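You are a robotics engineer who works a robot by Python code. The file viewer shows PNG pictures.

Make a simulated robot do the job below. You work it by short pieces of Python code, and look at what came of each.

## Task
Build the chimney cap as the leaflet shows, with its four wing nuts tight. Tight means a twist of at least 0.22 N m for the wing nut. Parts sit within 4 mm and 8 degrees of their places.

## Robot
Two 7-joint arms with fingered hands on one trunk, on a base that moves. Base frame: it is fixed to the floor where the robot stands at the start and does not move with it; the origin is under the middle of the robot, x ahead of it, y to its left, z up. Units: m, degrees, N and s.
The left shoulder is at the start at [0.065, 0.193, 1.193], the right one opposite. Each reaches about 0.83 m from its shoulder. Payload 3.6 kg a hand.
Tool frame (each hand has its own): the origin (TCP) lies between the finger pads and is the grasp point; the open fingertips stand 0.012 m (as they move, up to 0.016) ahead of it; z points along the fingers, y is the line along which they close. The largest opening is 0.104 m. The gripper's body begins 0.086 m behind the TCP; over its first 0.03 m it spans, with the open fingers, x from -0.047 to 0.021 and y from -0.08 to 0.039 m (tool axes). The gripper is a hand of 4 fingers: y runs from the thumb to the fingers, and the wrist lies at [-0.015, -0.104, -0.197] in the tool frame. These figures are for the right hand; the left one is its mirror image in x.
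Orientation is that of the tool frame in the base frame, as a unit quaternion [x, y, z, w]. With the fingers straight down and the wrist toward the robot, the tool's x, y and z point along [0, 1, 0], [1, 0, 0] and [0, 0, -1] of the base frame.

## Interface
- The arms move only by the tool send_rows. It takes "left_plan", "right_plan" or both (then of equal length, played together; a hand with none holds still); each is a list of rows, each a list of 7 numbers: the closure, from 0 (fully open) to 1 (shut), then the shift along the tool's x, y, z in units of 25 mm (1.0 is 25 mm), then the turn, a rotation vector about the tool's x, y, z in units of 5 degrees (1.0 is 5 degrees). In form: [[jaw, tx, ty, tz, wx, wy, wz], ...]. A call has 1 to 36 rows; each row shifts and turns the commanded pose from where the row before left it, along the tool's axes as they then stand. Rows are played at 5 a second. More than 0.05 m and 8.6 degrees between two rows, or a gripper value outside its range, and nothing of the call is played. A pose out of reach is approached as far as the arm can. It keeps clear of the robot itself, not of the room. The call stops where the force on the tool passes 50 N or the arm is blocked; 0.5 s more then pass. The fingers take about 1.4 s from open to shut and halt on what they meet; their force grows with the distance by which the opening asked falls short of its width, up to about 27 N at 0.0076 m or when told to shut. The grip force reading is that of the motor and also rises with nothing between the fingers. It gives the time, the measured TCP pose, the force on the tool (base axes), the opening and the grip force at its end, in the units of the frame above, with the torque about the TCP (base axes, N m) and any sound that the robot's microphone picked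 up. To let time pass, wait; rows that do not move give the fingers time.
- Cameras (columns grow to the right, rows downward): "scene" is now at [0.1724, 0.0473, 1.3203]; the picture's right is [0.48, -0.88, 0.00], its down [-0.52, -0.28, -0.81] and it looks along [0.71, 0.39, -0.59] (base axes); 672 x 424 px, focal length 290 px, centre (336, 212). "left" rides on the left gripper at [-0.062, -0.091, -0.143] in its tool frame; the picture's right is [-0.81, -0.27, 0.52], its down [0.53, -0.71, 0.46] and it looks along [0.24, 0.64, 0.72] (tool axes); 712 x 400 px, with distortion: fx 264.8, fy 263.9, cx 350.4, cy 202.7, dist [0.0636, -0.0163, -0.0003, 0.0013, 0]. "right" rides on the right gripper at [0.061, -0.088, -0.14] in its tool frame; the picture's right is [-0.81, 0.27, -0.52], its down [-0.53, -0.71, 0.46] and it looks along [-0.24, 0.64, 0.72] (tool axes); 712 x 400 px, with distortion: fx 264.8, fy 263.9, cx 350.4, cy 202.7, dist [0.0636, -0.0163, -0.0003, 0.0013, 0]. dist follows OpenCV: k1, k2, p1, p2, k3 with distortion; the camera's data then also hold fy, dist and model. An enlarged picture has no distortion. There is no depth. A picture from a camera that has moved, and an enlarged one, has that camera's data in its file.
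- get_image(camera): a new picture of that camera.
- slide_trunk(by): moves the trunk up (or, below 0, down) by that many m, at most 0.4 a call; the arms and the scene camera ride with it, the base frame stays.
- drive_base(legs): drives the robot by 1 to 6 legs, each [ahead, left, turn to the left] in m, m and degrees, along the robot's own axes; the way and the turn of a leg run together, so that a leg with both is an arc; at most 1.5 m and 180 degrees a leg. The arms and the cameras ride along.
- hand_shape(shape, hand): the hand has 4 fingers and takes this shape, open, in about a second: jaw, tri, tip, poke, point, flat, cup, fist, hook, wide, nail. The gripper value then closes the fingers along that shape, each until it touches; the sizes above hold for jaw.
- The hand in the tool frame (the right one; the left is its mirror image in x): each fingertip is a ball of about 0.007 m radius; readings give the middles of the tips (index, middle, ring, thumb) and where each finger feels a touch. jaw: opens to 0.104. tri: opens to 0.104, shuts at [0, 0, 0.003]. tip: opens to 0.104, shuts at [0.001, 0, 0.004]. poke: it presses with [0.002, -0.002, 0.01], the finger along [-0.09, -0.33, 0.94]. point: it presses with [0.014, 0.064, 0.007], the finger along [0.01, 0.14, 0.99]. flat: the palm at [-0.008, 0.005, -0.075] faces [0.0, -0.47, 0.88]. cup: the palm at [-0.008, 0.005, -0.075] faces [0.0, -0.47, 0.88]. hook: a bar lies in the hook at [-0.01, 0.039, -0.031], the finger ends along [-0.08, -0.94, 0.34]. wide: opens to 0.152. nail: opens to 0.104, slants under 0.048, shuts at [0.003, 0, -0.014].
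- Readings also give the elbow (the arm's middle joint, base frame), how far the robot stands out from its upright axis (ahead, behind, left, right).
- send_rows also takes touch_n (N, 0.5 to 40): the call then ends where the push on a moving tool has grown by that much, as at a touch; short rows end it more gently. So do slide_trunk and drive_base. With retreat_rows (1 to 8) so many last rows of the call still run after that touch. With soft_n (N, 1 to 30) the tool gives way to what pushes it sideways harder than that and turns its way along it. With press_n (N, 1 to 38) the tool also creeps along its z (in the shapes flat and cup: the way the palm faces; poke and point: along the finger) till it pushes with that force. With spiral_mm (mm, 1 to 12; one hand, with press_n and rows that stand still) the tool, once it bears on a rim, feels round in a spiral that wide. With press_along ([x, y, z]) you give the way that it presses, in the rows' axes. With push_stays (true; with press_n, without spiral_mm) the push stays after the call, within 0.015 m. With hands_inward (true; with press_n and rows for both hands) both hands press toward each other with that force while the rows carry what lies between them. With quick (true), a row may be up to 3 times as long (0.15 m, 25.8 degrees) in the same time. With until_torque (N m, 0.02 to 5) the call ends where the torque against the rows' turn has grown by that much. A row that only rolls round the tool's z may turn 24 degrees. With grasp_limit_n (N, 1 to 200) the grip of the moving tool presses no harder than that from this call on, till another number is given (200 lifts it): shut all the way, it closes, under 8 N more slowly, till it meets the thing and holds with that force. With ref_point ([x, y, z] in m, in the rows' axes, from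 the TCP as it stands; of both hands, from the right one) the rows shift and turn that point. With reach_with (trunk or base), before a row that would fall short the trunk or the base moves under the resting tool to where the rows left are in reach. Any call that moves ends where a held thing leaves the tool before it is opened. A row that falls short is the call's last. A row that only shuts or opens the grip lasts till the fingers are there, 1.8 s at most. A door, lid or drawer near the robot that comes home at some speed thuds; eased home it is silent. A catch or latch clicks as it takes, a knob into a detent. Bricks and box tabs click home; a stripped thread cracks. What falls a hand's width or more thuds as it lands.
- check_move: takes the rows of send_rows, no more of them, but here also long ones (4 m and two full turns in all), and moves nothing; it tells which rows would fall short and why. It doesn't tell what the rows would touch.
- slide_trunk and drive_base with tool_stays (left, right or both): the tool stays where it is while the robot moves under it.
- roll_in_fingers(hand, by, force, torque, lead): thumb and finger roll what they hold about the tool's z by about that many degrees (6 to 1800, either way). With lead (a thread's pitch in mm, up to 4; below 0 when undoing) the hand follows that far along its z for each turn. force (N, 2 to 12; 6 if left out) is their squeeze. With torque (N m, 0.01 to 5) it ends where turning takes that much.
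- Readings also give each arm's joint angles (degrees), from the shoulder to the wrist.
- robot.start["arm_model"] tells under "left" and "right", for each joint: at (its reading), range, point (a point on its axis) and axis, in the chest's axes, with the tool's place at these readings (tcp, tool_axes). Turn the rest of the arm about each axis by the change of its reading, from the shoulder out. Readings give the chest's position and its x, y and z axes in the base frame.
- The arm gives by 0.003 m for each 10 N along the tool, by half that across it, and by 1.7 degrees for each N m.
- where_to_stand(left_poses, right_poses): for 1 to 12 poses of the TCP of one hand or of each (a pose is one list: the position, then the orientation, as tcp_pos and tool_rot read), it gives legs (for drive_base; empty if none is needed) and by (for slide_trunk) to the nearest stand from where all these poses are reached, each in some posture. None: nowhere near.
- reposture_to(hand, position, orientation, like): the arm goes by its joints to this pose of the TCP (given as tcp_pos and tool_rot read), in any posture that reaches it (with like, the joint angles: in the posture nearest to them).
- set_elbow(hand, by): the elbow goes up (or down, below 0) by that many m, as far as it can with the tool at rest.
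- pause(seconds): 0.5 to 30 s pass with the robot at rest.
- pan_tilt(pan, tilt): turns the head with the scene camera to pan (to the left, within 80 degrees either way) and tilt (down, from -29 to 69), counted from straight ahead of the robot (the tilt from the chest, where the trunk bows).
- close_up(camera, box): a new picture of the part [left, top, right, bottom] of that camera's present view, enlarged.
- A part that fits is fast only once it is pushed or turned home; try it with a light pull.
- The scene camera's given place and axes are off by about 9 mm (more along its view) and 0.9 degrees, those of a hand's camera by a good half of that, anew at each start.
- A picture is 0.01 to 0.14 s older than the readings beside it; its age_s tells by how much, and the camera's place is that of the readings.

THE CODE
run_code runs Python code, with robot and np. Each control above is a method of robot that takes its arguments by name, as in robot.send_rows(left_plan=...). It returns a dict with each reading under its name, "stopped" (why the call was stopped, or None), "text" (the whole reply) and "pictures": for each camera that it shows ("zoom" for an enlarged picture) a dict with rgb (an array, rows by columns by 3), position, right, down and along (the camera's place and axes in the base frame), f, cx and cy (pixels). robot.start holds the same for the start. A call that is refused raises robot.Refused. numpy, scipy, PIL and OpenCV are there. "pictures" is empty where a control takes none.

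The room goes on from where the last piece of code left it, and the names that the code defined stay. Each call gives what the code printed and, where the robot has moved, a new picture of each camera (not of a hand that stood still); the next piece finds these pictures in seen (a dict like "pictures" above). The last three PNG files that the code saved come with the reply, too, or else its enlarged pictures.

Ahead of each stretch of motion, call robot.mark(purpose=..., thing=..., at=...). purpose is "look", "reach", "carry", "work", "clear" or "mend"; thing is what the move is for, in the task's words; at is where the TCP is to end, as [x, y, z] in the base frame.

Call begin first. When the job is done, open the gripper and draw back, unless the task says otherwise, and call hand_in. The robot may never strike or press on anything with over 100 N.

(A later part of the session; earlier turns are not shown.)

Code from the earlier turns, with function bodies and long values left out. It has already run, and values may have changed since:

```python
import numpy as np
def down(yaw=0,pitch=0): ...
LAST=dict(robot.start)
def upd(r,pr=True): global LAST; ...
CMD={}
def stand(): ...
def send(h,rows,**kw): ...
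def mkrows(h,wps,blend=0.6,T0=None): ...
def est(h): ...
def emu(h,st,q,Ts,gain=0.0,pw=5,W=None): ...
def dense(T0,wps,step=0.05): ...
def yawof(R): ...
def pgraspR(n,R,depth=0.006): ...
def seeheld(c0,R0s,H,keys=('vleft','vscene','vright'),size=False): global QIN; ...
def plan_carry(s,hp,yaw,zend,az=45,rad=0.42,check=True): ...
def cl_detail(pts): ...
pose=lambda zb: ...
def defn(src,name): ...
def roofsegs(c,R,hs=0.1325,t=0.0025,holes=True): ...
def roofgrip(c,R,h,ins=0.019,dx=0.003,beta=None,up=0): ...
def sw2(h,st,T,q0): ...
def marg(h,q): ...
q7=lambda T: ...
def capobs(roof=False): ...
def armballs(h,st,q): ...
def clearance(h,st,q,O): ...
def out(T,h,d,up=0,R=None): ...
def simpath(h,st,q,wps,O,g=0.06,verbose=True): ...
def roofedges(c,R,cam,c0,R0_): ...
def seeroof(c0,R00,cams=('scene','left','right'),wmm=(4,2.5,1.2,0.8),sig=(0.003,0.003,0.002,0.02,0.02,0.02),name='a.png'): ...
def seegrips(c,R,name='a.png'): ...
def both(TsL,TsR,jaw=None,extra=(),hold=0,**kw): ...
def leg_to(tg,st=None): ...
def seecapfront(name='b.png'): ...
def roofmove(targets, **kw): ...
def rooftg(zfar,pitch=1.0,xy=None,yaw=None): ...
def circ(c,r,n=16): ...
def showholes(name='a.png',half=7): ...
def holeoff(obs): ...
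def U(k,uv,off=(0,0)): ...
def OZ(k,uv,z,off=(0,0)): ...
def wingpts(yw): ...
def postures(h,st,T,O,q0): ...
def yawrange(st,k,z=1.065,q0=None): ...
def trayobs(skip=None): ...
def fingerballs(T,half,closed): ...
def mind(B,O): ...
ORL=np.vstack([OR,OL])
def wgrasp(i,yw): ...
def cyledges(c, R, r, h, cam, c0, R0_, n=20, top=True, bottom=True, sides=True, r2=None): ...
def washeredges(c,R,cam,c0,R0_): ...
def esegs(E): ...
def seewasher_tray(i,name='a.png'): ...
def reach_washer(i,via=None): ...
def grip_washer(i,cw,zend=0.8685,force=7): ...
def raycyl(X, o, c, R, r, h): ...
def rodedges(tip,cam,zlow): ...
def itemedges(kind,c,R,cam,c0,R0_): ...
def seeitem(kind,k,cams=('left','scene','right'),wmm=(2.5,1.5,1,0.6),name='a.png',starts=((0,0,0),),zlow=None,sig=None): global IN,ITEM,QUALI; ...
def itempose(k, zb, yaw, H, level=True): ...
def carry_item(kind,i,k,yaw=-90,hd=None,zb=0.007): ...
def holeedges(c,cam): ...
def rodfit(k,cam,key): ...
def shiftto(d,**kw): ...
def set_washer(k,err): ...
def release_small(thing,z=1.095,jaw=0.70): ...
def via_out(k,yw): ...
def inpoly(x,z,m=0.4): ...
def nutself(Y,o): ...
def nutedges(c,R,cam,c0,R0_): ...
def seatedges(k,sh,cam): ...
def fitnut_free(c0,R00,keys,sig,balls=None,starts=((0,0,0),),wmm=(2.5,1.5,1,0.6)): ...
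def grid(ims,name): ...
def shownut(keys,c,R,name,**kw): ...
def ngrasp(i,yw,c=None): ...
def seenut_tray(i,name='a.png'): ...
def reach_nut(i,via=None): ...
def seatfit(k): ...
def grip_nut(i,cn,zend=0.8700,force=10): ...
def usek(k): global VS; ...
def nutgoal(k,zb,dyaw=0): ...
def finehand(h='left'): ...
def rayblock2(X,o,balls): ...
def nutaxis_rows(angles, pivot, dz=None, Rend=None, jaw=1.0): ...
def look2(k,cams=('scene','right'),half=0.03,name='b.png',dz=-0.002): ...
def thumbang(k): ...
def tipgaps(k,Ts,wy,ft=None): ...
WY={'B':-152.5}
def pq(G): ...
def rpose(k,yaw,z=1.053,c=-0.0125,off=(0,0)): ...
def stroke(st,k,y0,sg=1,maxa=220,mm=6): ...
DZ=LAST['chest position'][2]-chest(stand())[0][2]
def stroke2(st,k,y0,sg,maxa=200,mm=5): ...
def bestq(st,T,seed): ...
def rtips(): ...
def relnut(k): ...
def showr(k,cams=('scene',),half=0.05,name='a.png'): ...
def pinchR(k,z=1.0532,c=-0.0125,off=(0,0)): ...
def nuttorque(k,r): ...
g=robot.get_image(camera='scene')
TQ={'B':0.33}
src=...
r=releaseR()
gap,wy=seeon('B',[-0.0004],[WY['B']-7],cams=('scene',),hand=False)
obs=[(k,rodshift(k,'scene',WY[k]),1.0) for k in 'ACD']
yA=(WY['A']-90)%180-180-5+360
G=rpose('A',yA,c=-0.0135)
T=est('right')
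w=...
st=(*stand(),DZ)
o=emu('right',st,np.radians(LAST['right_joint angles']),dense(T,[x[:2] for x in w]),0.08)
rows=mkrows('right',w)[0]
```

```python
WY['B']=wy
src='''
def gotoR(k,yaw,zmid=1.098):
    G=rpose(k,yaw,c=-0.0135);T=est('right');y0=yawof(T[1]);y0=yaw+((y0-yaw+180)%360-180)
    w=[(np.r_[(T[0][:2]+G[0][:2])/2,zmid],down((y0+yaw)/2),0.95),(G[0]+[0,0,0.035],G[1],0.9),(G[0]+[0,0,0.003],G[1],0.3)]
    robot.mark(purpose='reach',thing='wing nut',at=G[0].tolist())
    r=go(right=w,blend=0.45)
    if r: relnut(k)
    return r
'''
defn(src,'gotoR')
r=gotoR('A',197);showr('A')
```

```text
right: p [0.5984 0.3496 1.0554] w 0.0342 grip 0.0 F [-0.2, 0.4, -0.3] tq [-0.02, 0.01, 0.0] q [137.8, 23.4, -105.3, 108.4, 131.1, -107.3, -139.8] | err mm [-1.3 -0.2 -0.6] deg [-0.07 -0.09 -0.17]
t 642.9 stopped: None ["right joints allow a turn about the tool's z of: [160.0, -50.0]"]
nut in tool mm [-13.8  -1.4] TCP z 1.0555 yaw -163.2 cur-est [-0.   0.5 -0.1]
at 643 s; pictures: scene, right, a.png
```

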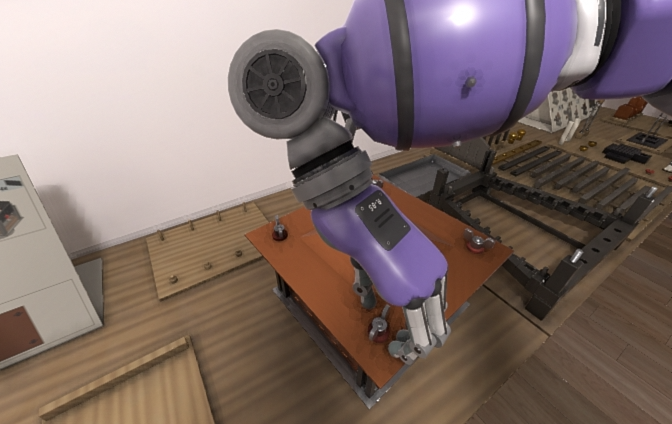

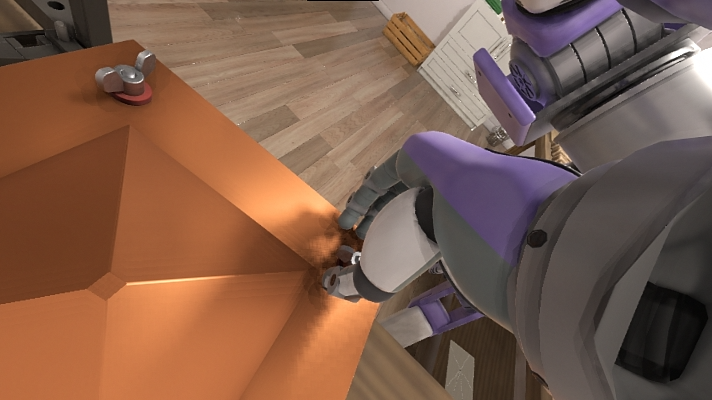

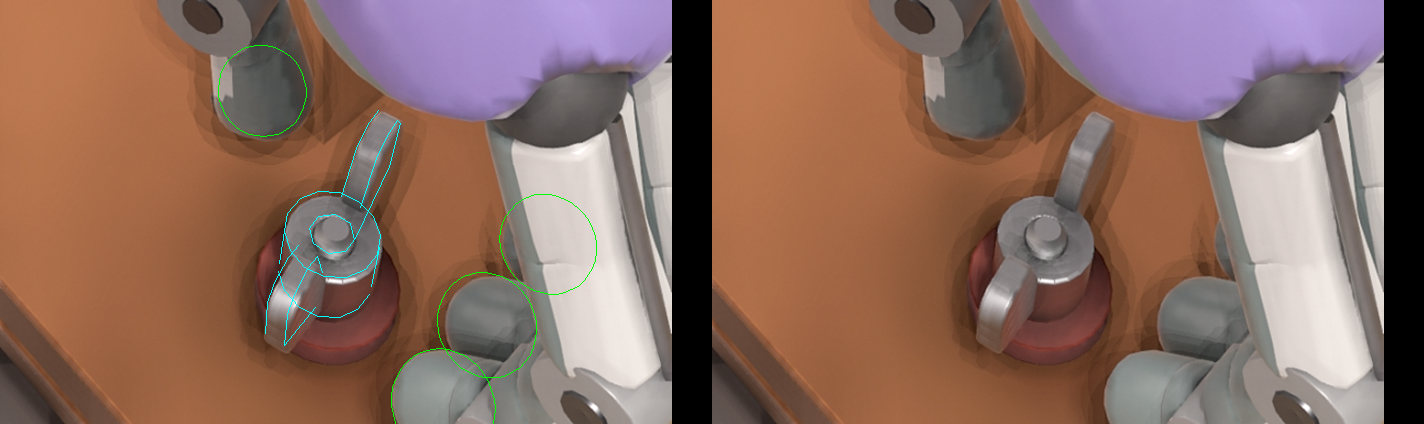

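```python
r=pinchR('A',z=1.0538,c=-0.013)
t0=r['right_torque'][2];v=relnut('A');f=np.array(r['right_mean force'])
tc=np.array([t for t in LAST['right_touch']],dtype=object) if False else None
if np.linalg.norm(f)<6:
    r=twistR('A',112,round(max(0.05,0.30-t0),2),step=4)
showr('A',('scene','right'))
```

```text
right: p [0.6011 0.3489 1.053 ] w 0.0002 grip 26.8 F [3.2, -4.8, -0.1] tq [-0.01, 0.02, 0.14] q [137.4, 23.0, -105.4, 107.9, 130.6, -107.3, -140.1] | err mm [ 1.6 -1.4 -0.8] deg [-0.19  0.01  0.17]
t 645.8 stopped: None ['left_mean force: [0.3, -0.18, 0.11]', 'right_mean force: [3.52, -4.59, 0.32]', 'right_touch: [-, [-0.0117, 0.0074, 0.0035], [-0.0227, 0.0029, -0.0001], [0.0006, 0.0004, -0.0003]]', "right joints allow a turn about the tool's z of: [150.0, -50.0]"]
nut in tool mm [-15.1   1. ] TCP z 1.0524 yaw -163.0 cur-est [-0.   0.3  0.6]
[[0.0055, -0.0057, 0.0009], [-0.0114, 0.012, 0.0038], [-0.0269, 0.0053, -0.0005], [-0.0016, -0.0022, 0.0013]]
torque about the nut axis 0.165 (raw 0.14 ) force [ 3.52 -4.59  0.32]
nut in tool mm [-15.1   1. ] TCP z 1.0524 yaw -163.0 cur-est [-0.   0.3  0.6]
right: p [0.5806 0.3596 1.054 ] w 0.0002 grip 27.3 F [0.7, -1.0, 1.1] tq [0.08, 0.0, 0.27] q [143.3, 50.9, -113.9, 121.8, 140.0, -64.6, -73.0] | err mm [-20.5  11.    1.6] deg [  0.6   -0.17 -94.22]
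t 653.2 stopped: stopped in row 25 (right hand): the torque grew by the amount asked; the commanded pose is now the measured one ['right_touch: [-, [-0.0119, 0.0078, 0.004], [-0.0273, 0.0048, 0.0007], [0.0, 0.0003, 0.0006]]', "right joints allow a turn about the tool's z of: [60.0, -150.0]", 'stopped in row 25 (right hand): the torque grew by the amount asked; the commanded pose is now the measured one']
turned 94.1
nut in tool mm [-15.6  -0.9] TCP z 1.0535 yaw 102.8 cur-est [ 0.2 -0.5  0.5]
[[0.0055, -0.0057, 0.0009], [-0.0116, 0.0119, 0.0036], [-0.0277, 0.0079, 0.0], [-0.002, -0.0031, 0.0006]]
torque about the nut axis 0.287 (raw 0.27 ) force [ 0.7 -1.   1.1]
at 653 s; pictures: scene, right, a.png
```

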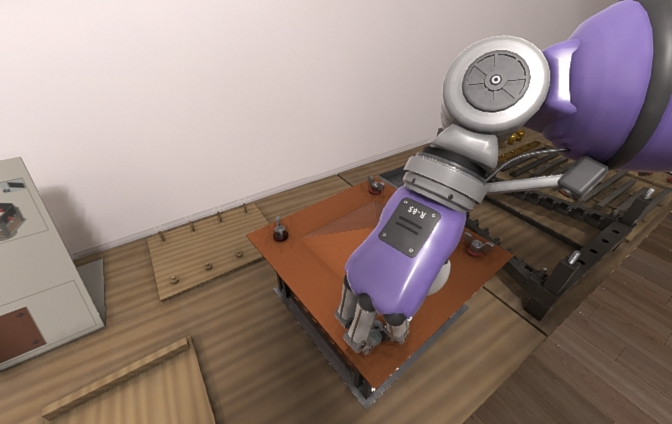

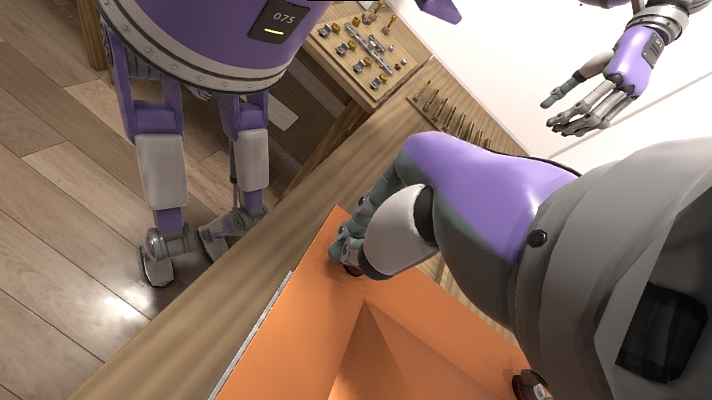

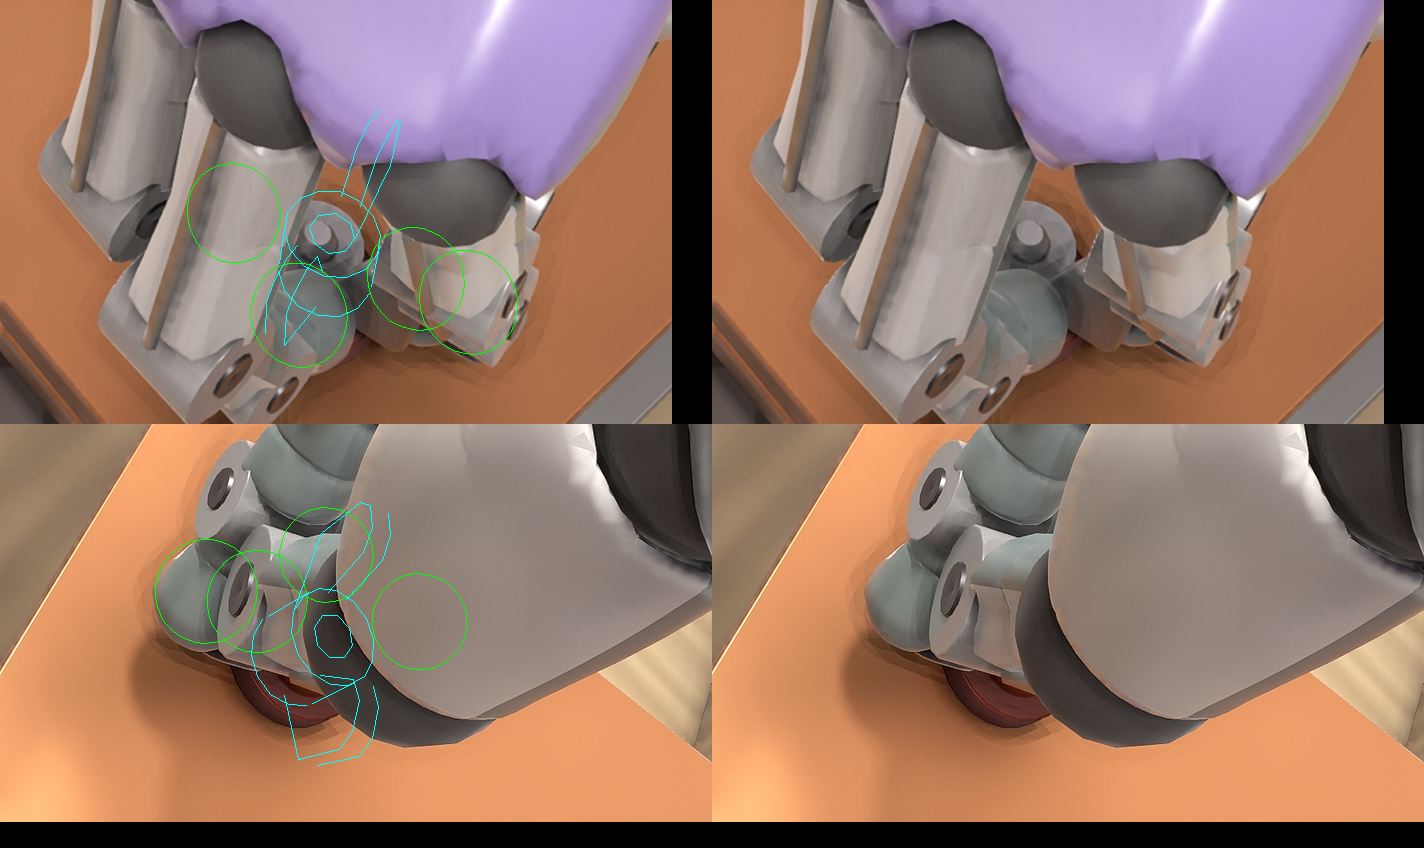

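```python
r=twistR('A',27,0.07,step=3,ref=np.array([-0.0148,-0.0003,0]))
```

```text
right: p [0.5794 0.3622 1.0533] w 0.0002 grip 27.0 F [0.1, -1.0, 0.4] tq [0.04, 0.0, 0.29] q [144.2, 53.2, -114.5, 124.3, 138.1, -60.8, -66.6] | err mm [-1.   2.1 -0.2] deg [ 0.37 -0.03 -6.75]
t 654.6 stopped: stopped in row 3 (right hand): the torque grew by the amount asked; the commanded pose is now the measured one ['right_touch: [-, [-0.0124, 0.0082, 0.0043], [-0.0261, 0.0048, 0.0007], [-0.0007, -0.0013, 0.0012]]', "right joints allow a turn about the tool's z of: [50.0, -160.0]", 'stopped in row 3 (right hand): the torque grew by the amount asked; the commanded pose is now the measured one']
turned 6.7
nut in tool mm [-16.6  -1.4] TCP z 1.0549 yaw 96.1 cur-est [ 0.3 -0.2 -1.6]
[[0.005, -0.0068, 0.0005], [-0.0116, 0.0119, 0.0036], [-0.0279, 0.009, 0.0017], [-0.002, -0.0031, 0.0006]]
torque about the nut axis 0.307 (raw 0.29 ) force [ 0.1 -1.   0.4]
at 655 s; pictures: scene, right
```

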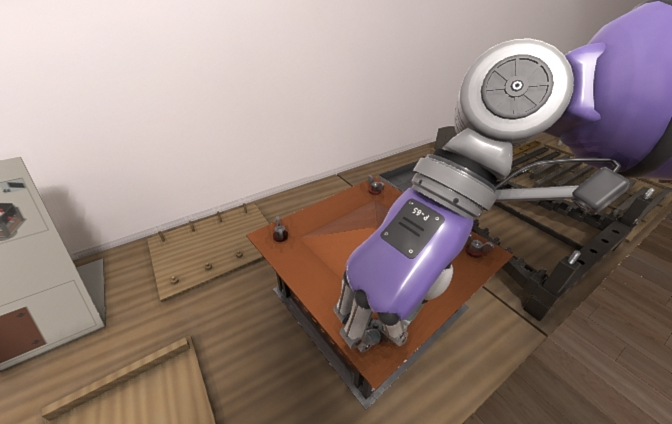

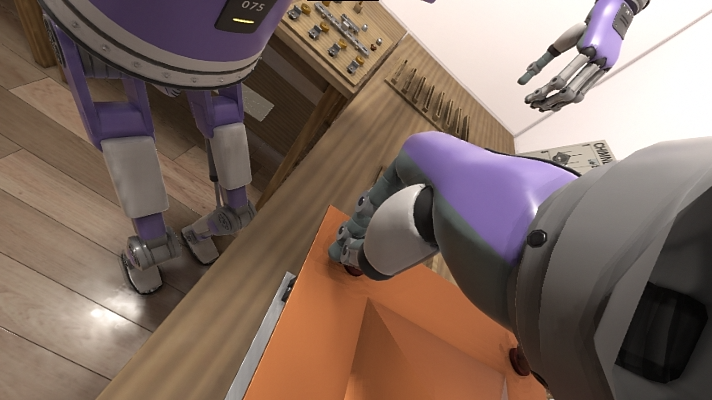

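```python
TQ['A']=0.30
r=releaseR(1.092)
obs=[(k,rodshift(k,'scene',WY[k]),1.0) for k in 'BCD'];s=recap(obs,apply=True)
gap,wy=seeon('A',[-0.0004],[-66-104,-66-94],cams=('scene','right'),hand=False)
```

```text
right: p [0.5805 0.3609 1.0917] w 0.0344 grip 0.1 F [0.6, 0.7, -0.3] tq [0.04, -0.02, 0.0] q [147.0, 53.4, -110.6, 122.8, 141.6, -65.1, -64.1] | err mm [ 1.4 -1.5 -0.3] deg [-0.14  0.16 -0.51]
t 656.8 stopped: None ["right joints allow a turn about the tool's z of: [50.0, -150.0]"]
B scene q 90 [ 2.1 -2.6] | C scene q 100 [ 3.2 -0.6] | D scene q 84 [0.5 1.3] | 
cap moved mm [-1.  1.] deg -1.4 res [-0. -0.  0.  0. -0. -0.]
rod A q 99 gap mm 1.59 wing yaw -158.0 xy [-0.8  0.7] tilt [-4.7 -0.2] shifts [ 1.2 -0.2  0.9 -0.7]
at 657 s; pictures: scene, right, a.png
```

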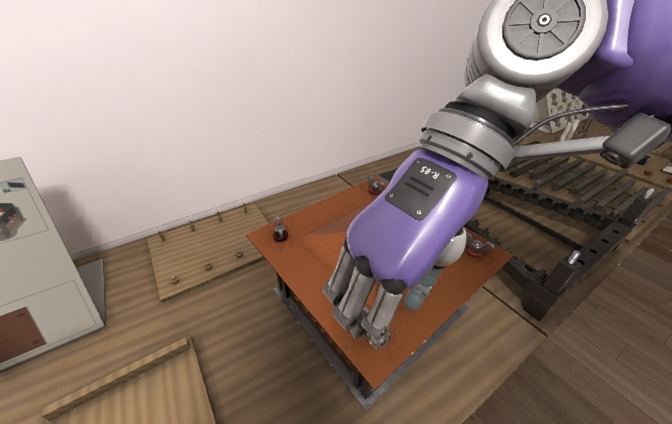

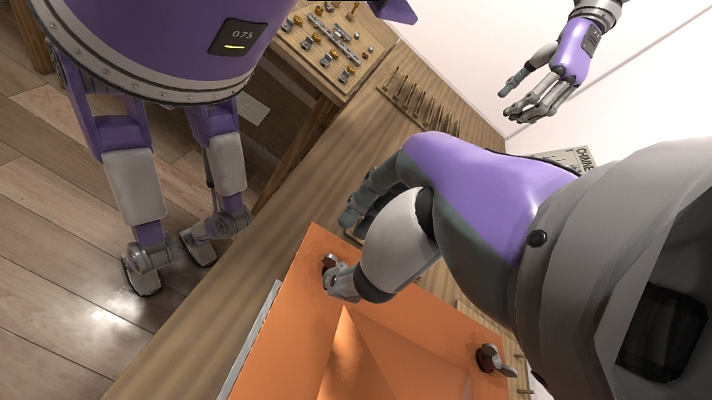

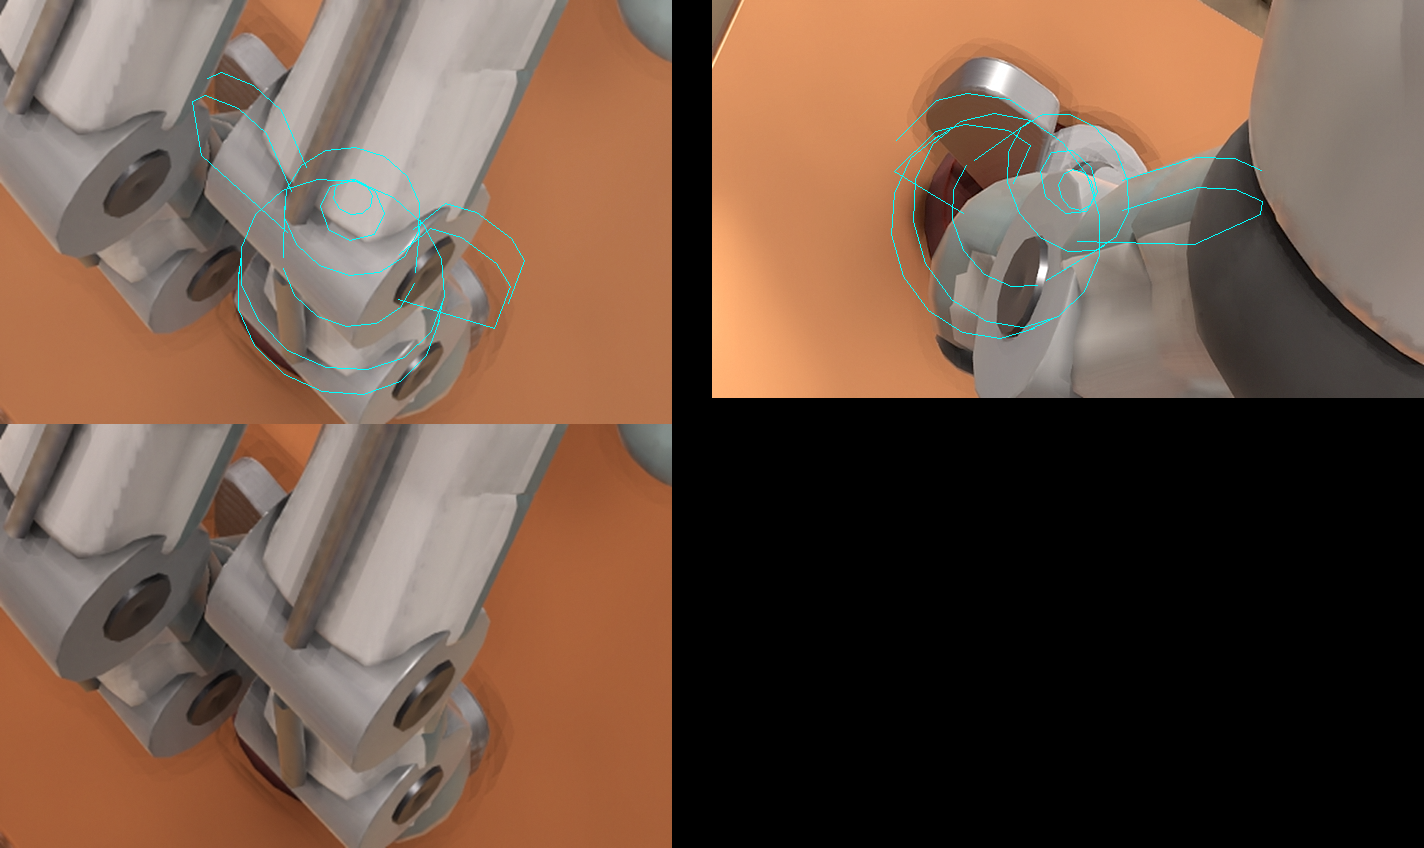

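```python
for k in 'BCD': WY[k]+=np.degrees(s[2])
WY['A']=-178
yC=(WY['C']-90)%180-5;print(yC)
src='''
def gotoR2(k,yaw,zs=(1.108,1.108)):
    G=rpose(k,yaw,c=-0.0135);T=est('right');y0=yawof(T[1]);y0=yaw+((y0-yaw+180)%360-180);d=G[0][:2]-T[0][:2]
    w=[(np.r_[T[0][:2]+0.25*d,zs[0]],down(y0+0.3*(yaw-y0)),0.8),(np.r_[T[0][:2]+0.7*d,zs[1]],down(y0+0.75*(yaw-y0)),0.9),(G[0]+[0,0,0.033],G[1],0.8),(G[0]+[0,0,0.003],G[1],0.3)]
    robot.mark(purpose='reach',thing='wing nut',at=G[0].tolist())
    t=robot.check_move(right_plan=mkrows('right',w,0.45)[0]+[[0.68,0,0,0,0,0,4]]*6)['text'];print(t[:200])
    r=go(right=w,blend=0.45)
    if r: relnut(k)
    return r
'''
defn(src,'gotoR2')
r=gotoR2('C',yC,(1.112,1.112));showr('C',('scene','right'))
```

```text
88.77516106723392
every row is in reach
right fingertips at the last pose, as now bent (base frame): [[0.815, 0.19, 1.052], [0.806, 0.175, 1.052], [0.797, 0.16, 1.056], [0.77, 0.21, 1.053]]
right: p [0.79   0.1968 1.0546] w 0.0344 grip 0.1 F [-0.1, -0.3, 0.5] tq [0.05, 0.01, -0.02] q [125.9, 24.3, -104.1, 41.0, 140.3, -95.2, -95.8] | err mm [-1.9 -0.1 -1.4] deg [ 0.    0.23 -0.15]
t 659.4 stopped: None ["right joints allow a turn about the tool's z of: [240.0, -10.0]"]
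nut in tool mm [-14.7   0. ] TCP z 1.0549 yaw 88.7 cur-est [-0.7 -0.1 -0.3]
at 659 s; pictures: scene, right, a.png
```

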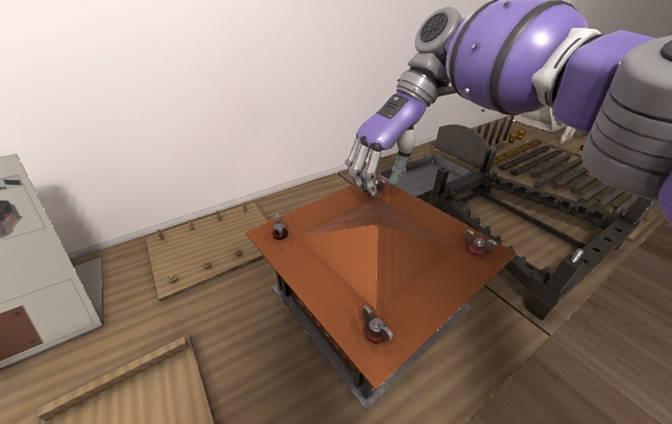

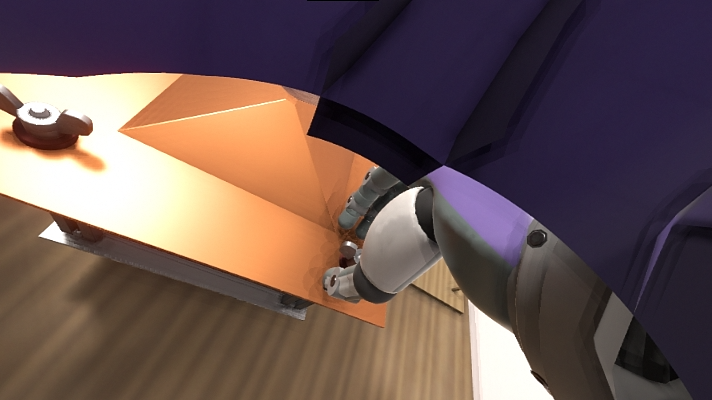

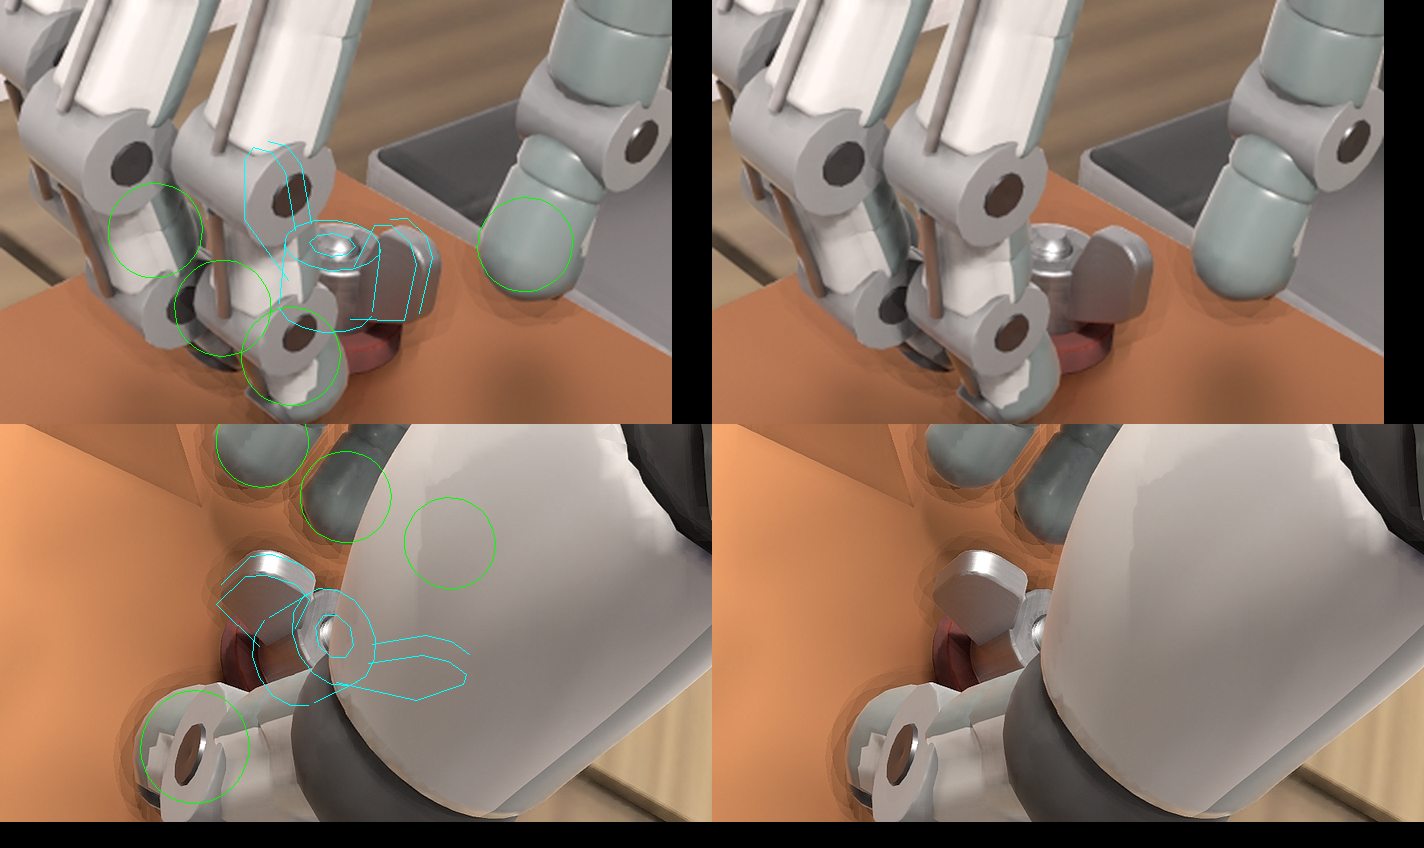

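```python
r=pinchR('C',z=1.0538,c=-0.014)
t0=r['right_torque'][2];f=np.array(r['right_mean force'])
if np.linalg.norm(f)<7:
    r=twistR('C',132,round(max(0.05,0.345-t0),2),step=4)
showr('C',('scene','right'))
```

```text
right: p [0.7892 0.1961 1.0512] w 0.0004 grip 27.0 F [-3.2, 1.5, 0.9] tq [0.03, 0.03, 0.18] q [125.6, 24.2, -104.1, 40.8, 140.2, -95.4, -96.0] | err mm [-2.2 -0.8 -2.6] deg [0.1  0.08 0.25]
t 662.0 stopped: None ['left_mean force: [0.12, -0.37, -0.04]', 'right_mean force: [-4.77, -0.02, 0.35]', 'right_touch: [-, [-0.0131, 0.0076, 0.0032], [-0.0231, 0.0027, 0.0002], [-0.0009, 0.0023, -0.0007]]', "right joints allow a turn about the tool's z of: [240.0, -10.0]"]
nut in tool mm [-15.7   0.3] TCP z 1.0527 yaw 89.0 cur-est [-0.5 -0.5 -1.5]
[[0.0059, -0.0035, 0.0011], [-0.0108, 0.0114, 0.0035], [-0.027, 0.0036, -0.0003], [-0.0015, -0.0001, 0.0]]
torque about the nut axis 0.18 (raw 0.18 ) force [-4.77 -0.02  0.35]
right: p [0.8159 0.2123 1.0542] w 0.0001 grip 27.4 F [-5.2, 6.7, -1.3] tq [0.0, -0.01, 0.29] q [146.5, 29.5, -122.4, 95.3, 77.2, -66.0, 86.3] | err mm [26.2 15.7  1.5] deg [  -0.46    0.23 -131.73]
t 670.3 stopped: None ['left_mean force: [0.07, 0.31, -0.3]', 'right_mean force: [-5.05, 6.66, -1.36]', 'right_touch: [-, [-0.0138, 0.007, 0.0052], [-0.027, 0.0051, 0.0038], [-0.0022, -0.0016, 0.0013]]', "right joints allow a turn about the tool's z of: [100.0, -130.0]"]
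turned 131.6
nut in tool mm [-17.9   0.9] TCP z 1.0543 yaw -42.6 cur-est [-0.9  2.  -0.1]
[[0.0047, -0.0068, -0.0001], [-0.0119, 0.0114, 0.0036], [-0.0279, 0.0069, 0.0011], [-0.0027, -0.0039, 0.0013]]
torque about the nut axis 0.435 (raw 0.29 ) force [-5.05  6.66 -1.36]
at 670 s; pictures: scene, right, a.png
```

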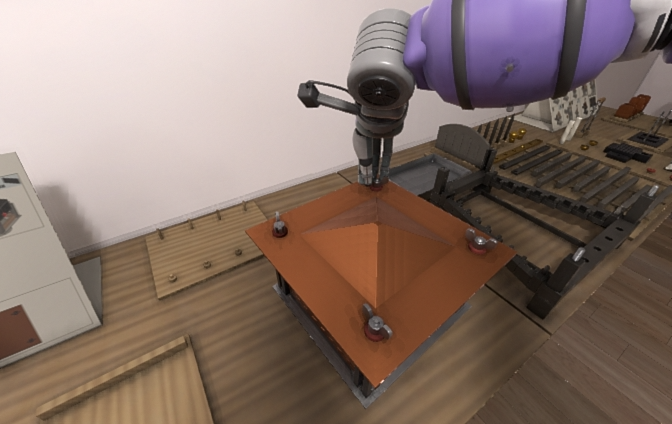

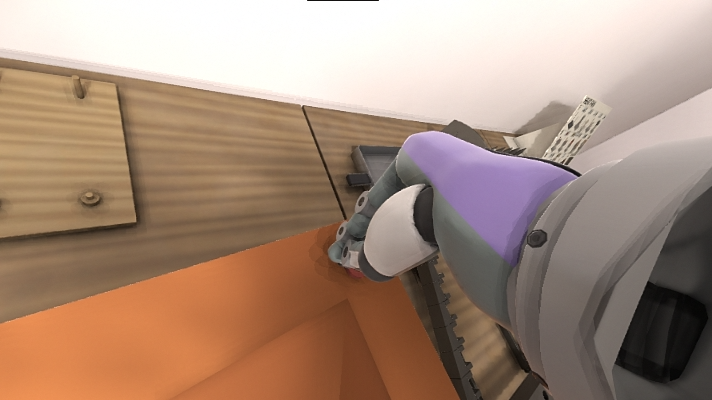

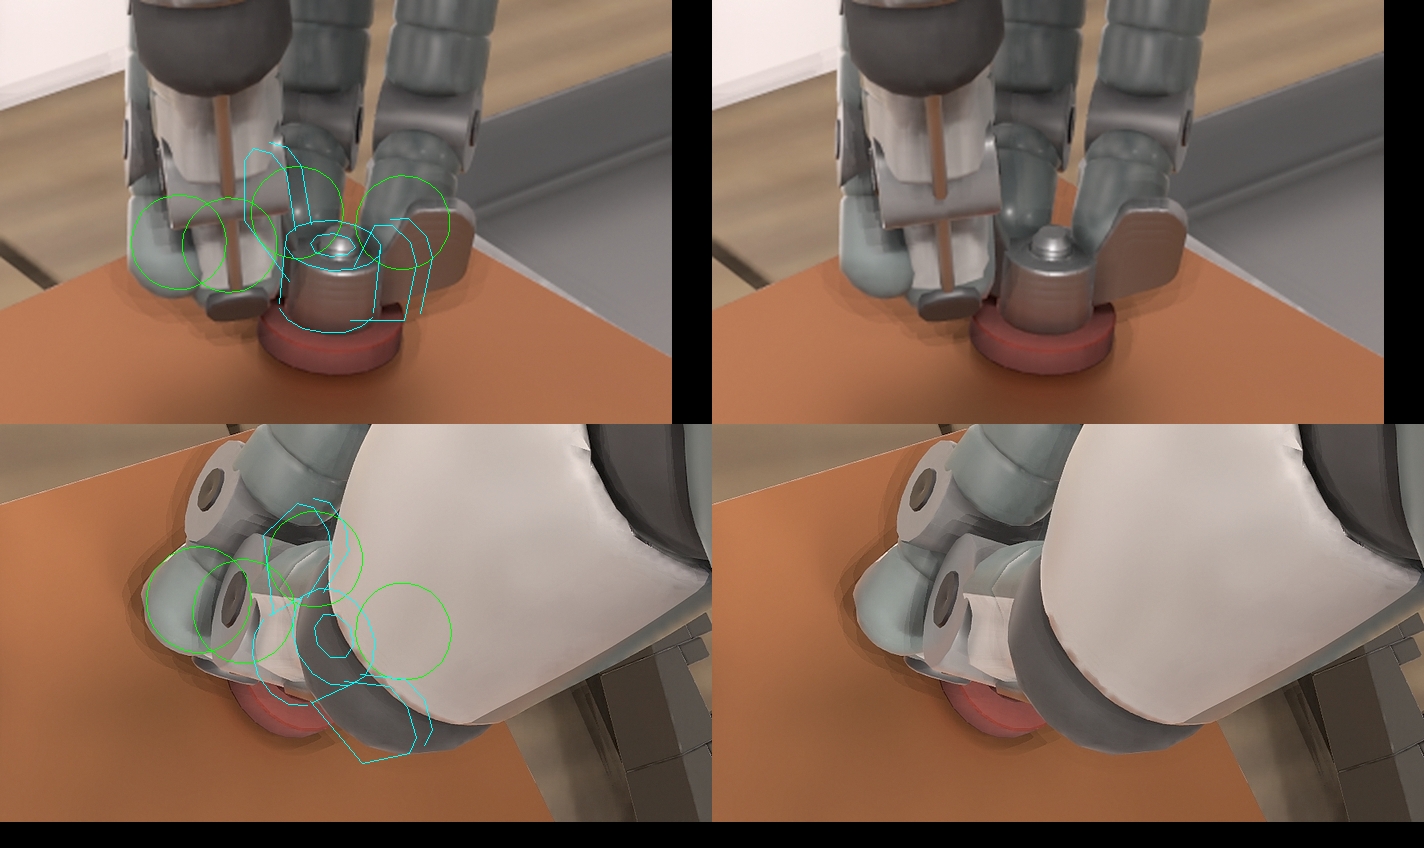

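```python
TQ['C']=0.42
print([l for l in r['text'].split('\n') if 'sound' in l.lower() or 'crack' in l.lower() or 'heard' in l.lower()])
r=releaseR(1.09)
gap,WY['A']=seeon('A',[-0.0004],[-178,-168],cams=('scene',),hand=False,name='b.png')
obs=[(k,rodshift(k,'scene',WY[k]),1.0) for k in 'ABD'];s=recap(obs,apply=True)
for k in 'ABD': WY[k]+=np.degrees(s[2])
gap,WY['C']=seeon('C',[-0.0004],[-126,-116],cams=('scene',),hand=False)
```

```text
[]
right: p [0.8177 0.2097 1.0917] w 0.0347 grip 0.1 F [-0.6, -0.9, 0.4] tq [-0.02, -0.01, 0.03] q [149.0, 29.7, -119.6, 93.0, 80.8, -69.4, 82.0] | err mm [ 0.9 -0.6  1.7] deg [-0.13  0.12 -0.44]
t 673.6 stopped: None ["right joints allow a turn about the tool's z of: [90.0, -130.0]"]
rod A q 123 gap mm -0.52 wing yaw -176.7 xy [-0.   0.2] tilt [-0.6 -1.2] shifts [-0.8  0.3]
A scene q 104 [-0.9  0.1] | B scene q 89 [-0.4 -0.1] | D scene q 81 [-0.2  0.7] | 
cap moved mm [0.6 0.1] deg -0.19 res [-0.   0.1  0.  -0.   0.  -0.1]
rod C q 99 gap mm -0.81 wing yaw -129.9 xy [-0.1 -0.2] tilt [-1.7 -2.7] shifts [-0.   0.2]
at 674 s; pictures: scene, right, b.png, a.png
```

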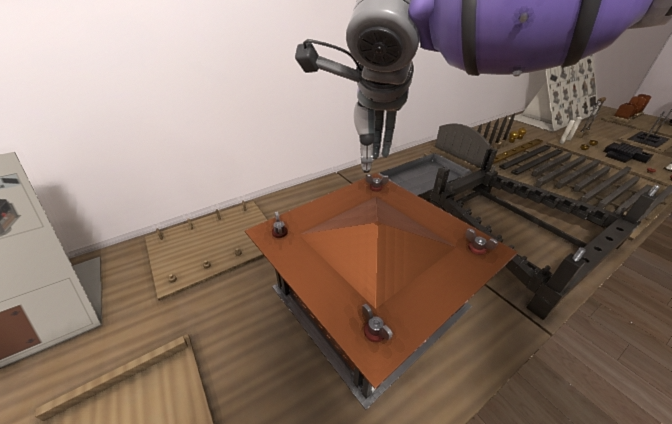

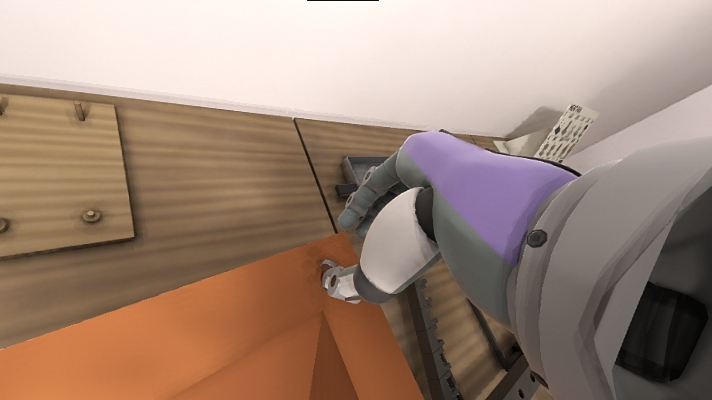

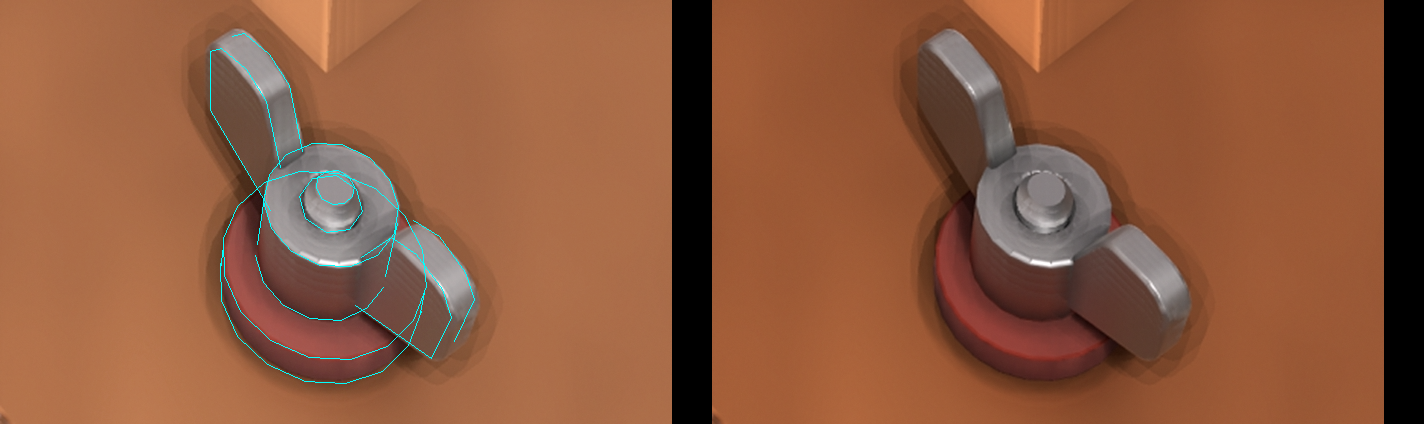

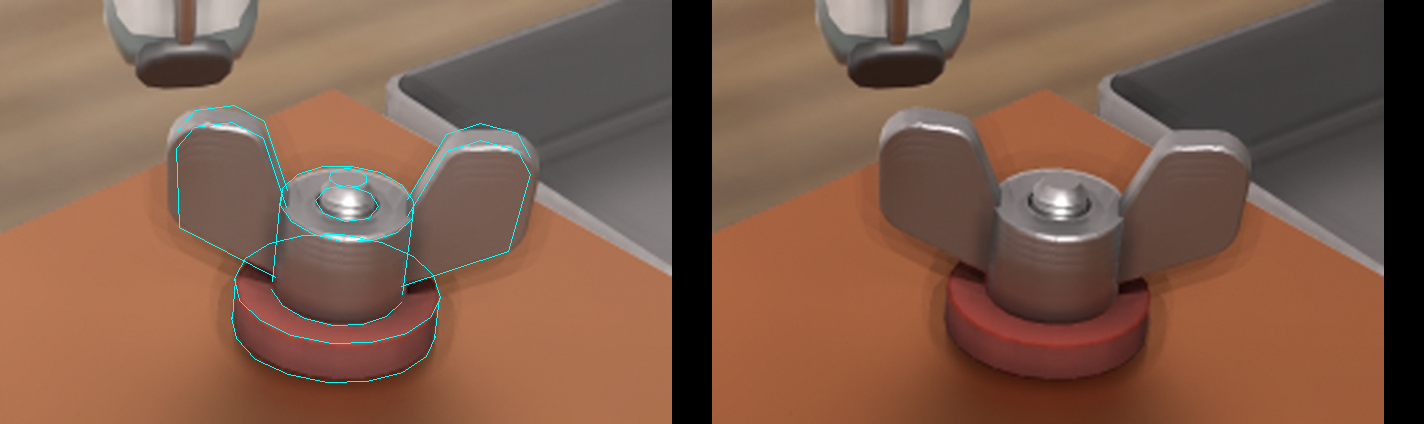

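```python
yD=(WY['D']-90)%180-5;print(yD)
r=gotoR2('D',yD,(1.098,1.098));showr('D',('scene','right'))
```

```text
66.96642654725802
every row is in reach
right fingertips at the last pose, as now bent (base frame): [[0.793, 0.376, 1.05], [0.78, 0.365, 1.05], [0.767, 0.354, 1.054], [0.76, 0.411, 1.051]]
right: p [0.7756 0.3918 1.0553] w 0.0347 grip 0.0 F [0.5, -0.2, 0.4] tq [0.01, -0.02, -0.03] q [127.7, 30.7, -95.4, 92.3, 120.4, -58.6, -35.9] | err mm [ 1.1  1.  -0.7] deg [-0.29 -0.29 -0.4 ]
t 678.2 stopped: None ["right joints allow a turn about the tool's z of: [220.0, -130.0]"]
nut in tool mm [-12.8  -1.3] TCP z 1.0545 yaw 66.5 cur-est [-0.1  0.   0.8]
at 678 s; pictures: scene, right, a.png
```

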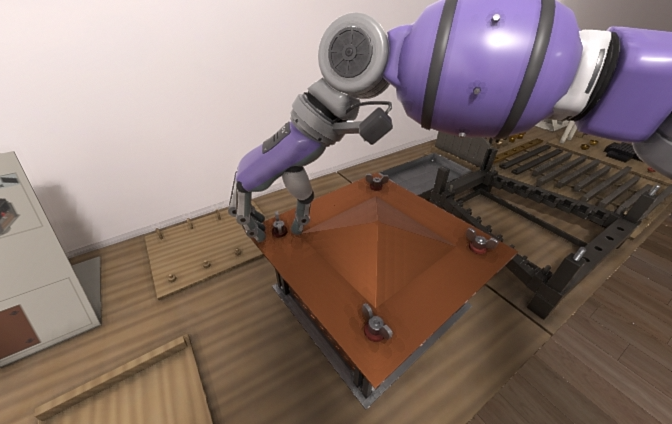

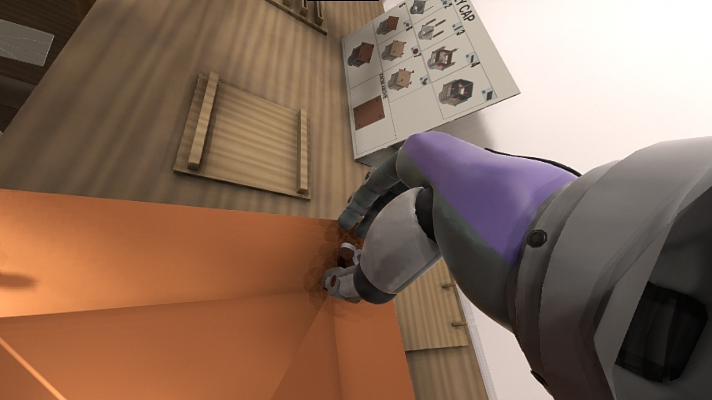

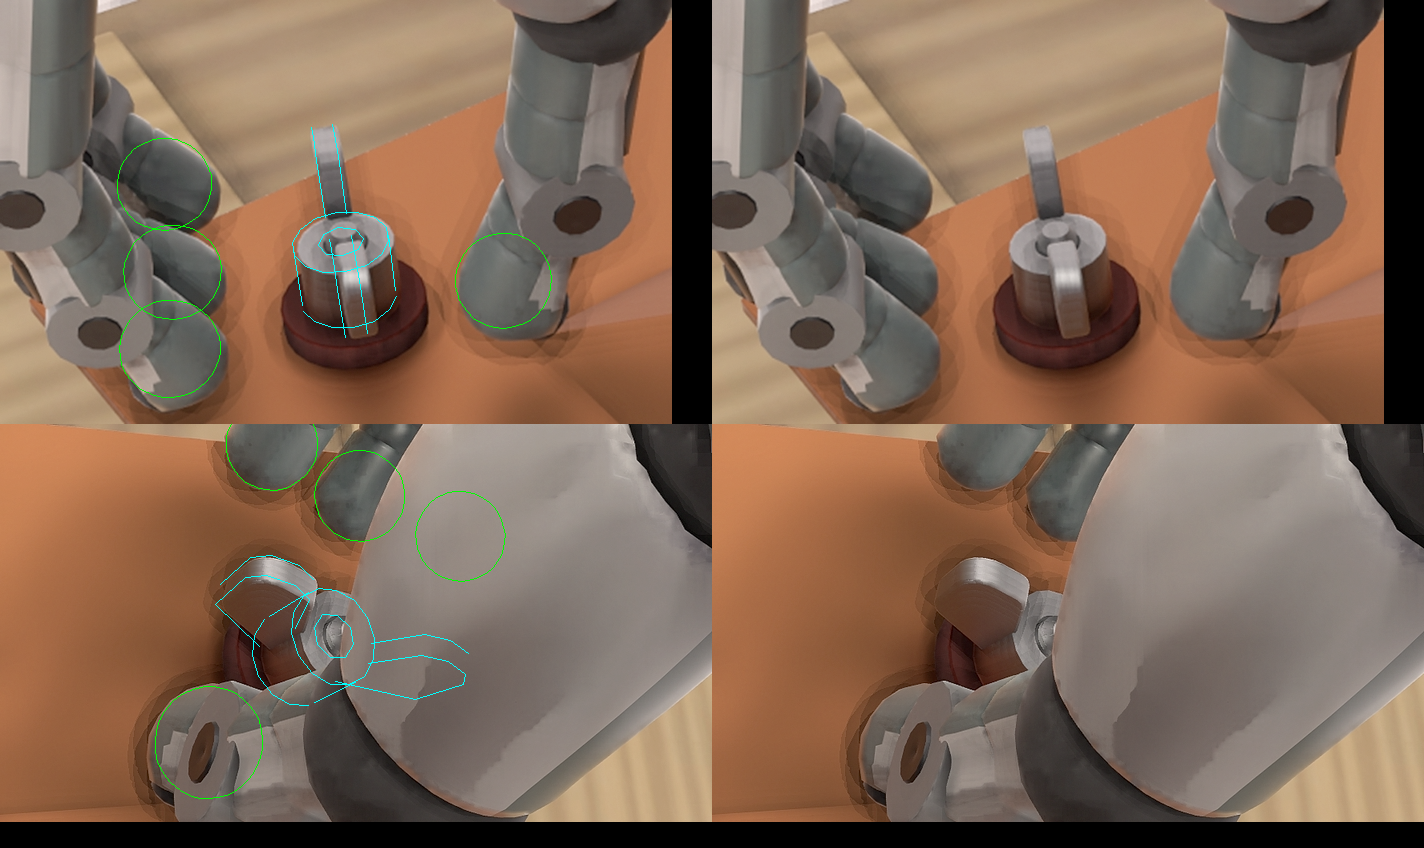

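```python
r=pinchR('D',z=1.0538,c=-0.014)
t0=r['right_torque'][2];f=np.array(r['right_mean force'])
if np.linalg.norm(f)<7:
    r=twistR('D',100,round(max(0.05,0.345-t0),2),step=4)
showr('D',('scene','right'))
```

```text
right: p [0.7721 0.3915 1.0519] w 0.0023 grip 28.0 F [-2.3, 1.1, 0.7] tq [0.03, 0.01, 0.08] q [127.6, 31.0, -95.5, 92.9, 120.2, -58.6, -35.8] | err mm [-2.   0.4 -1.8] deg [-0.08  0.2   0.07]
t 680.5 stopped: None ['left_mean force: [-0.21, 0.04, 0.0]', 'right_mean force: [-0.78, 0.48, 0.18]', 'right_touch: [[0.0012, 0.0071, -0.0091], [-0.0107, 0.0076, 0.0035], [-0.0233, 0.0025, 0.0006], [-0.0013, 0.0014, -0.0011]]', "right joints allow a turn about the tool's z of: [220.0, -130.0]"]
nut in tool mm [-15.6  -0.5] TCP z 1.0516 yaw 66.7 cur-est [-0.7 -0.6  0.3]
[[0.0052, -0.0041, 0.0005], [-0.0101, 0.0106, 0.0028], [-0.0268, 0.0035, -0.0015], [-0.0013, 0.0, -0.0008]]
torque about the nut axis 0.078 (raw 0.08 ) force [-0.78  0.48  0.18]
right: p [0.7972 0.4008 1.055 ] w 0.0002 grip 27.3 F [3.2, 7.2, 0.6] tq [0.04, -0.2, 0.27] q [148.7, 12.4, -114.5, 106.3, 78.1, -71.5, 103.8] | err mm [24.4  8.7  3.4] deg [  0.93  -0.51 -99.23]
t 687.6 stopped: None ['left_mean force: [-0.29, 0.49, 0.33]', 'right_mean force: [3.32, 7.61, 0.42]', 'right_touch: [-, [-0.0135, 0.0088, 0.011], [-0.0256, 0.0059, 0.0056], [-0.0002, 0.0019, -0.0012]]', "right joints allow a turn about the tool's z of: [110.0, -180.0]"]
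turned 99.3
nut in tool mm [-17.9  -0.8] TCP z 1.0548 yaw -32.5 cur-est [-0.   0.6  0.2]
[[0.0047, -0.0062, 0.0011], [-0.0114, 0.0115, 0.0052], [-0.0286, 0.0071, 0.0016], [-0.0027, -0.0009, 0.0001]]
torque about the nut axis 0.3 (raw 0.27 ) force [3.32 7.61 0.42]
at 688 s; pictures: scene, right, a.png
```

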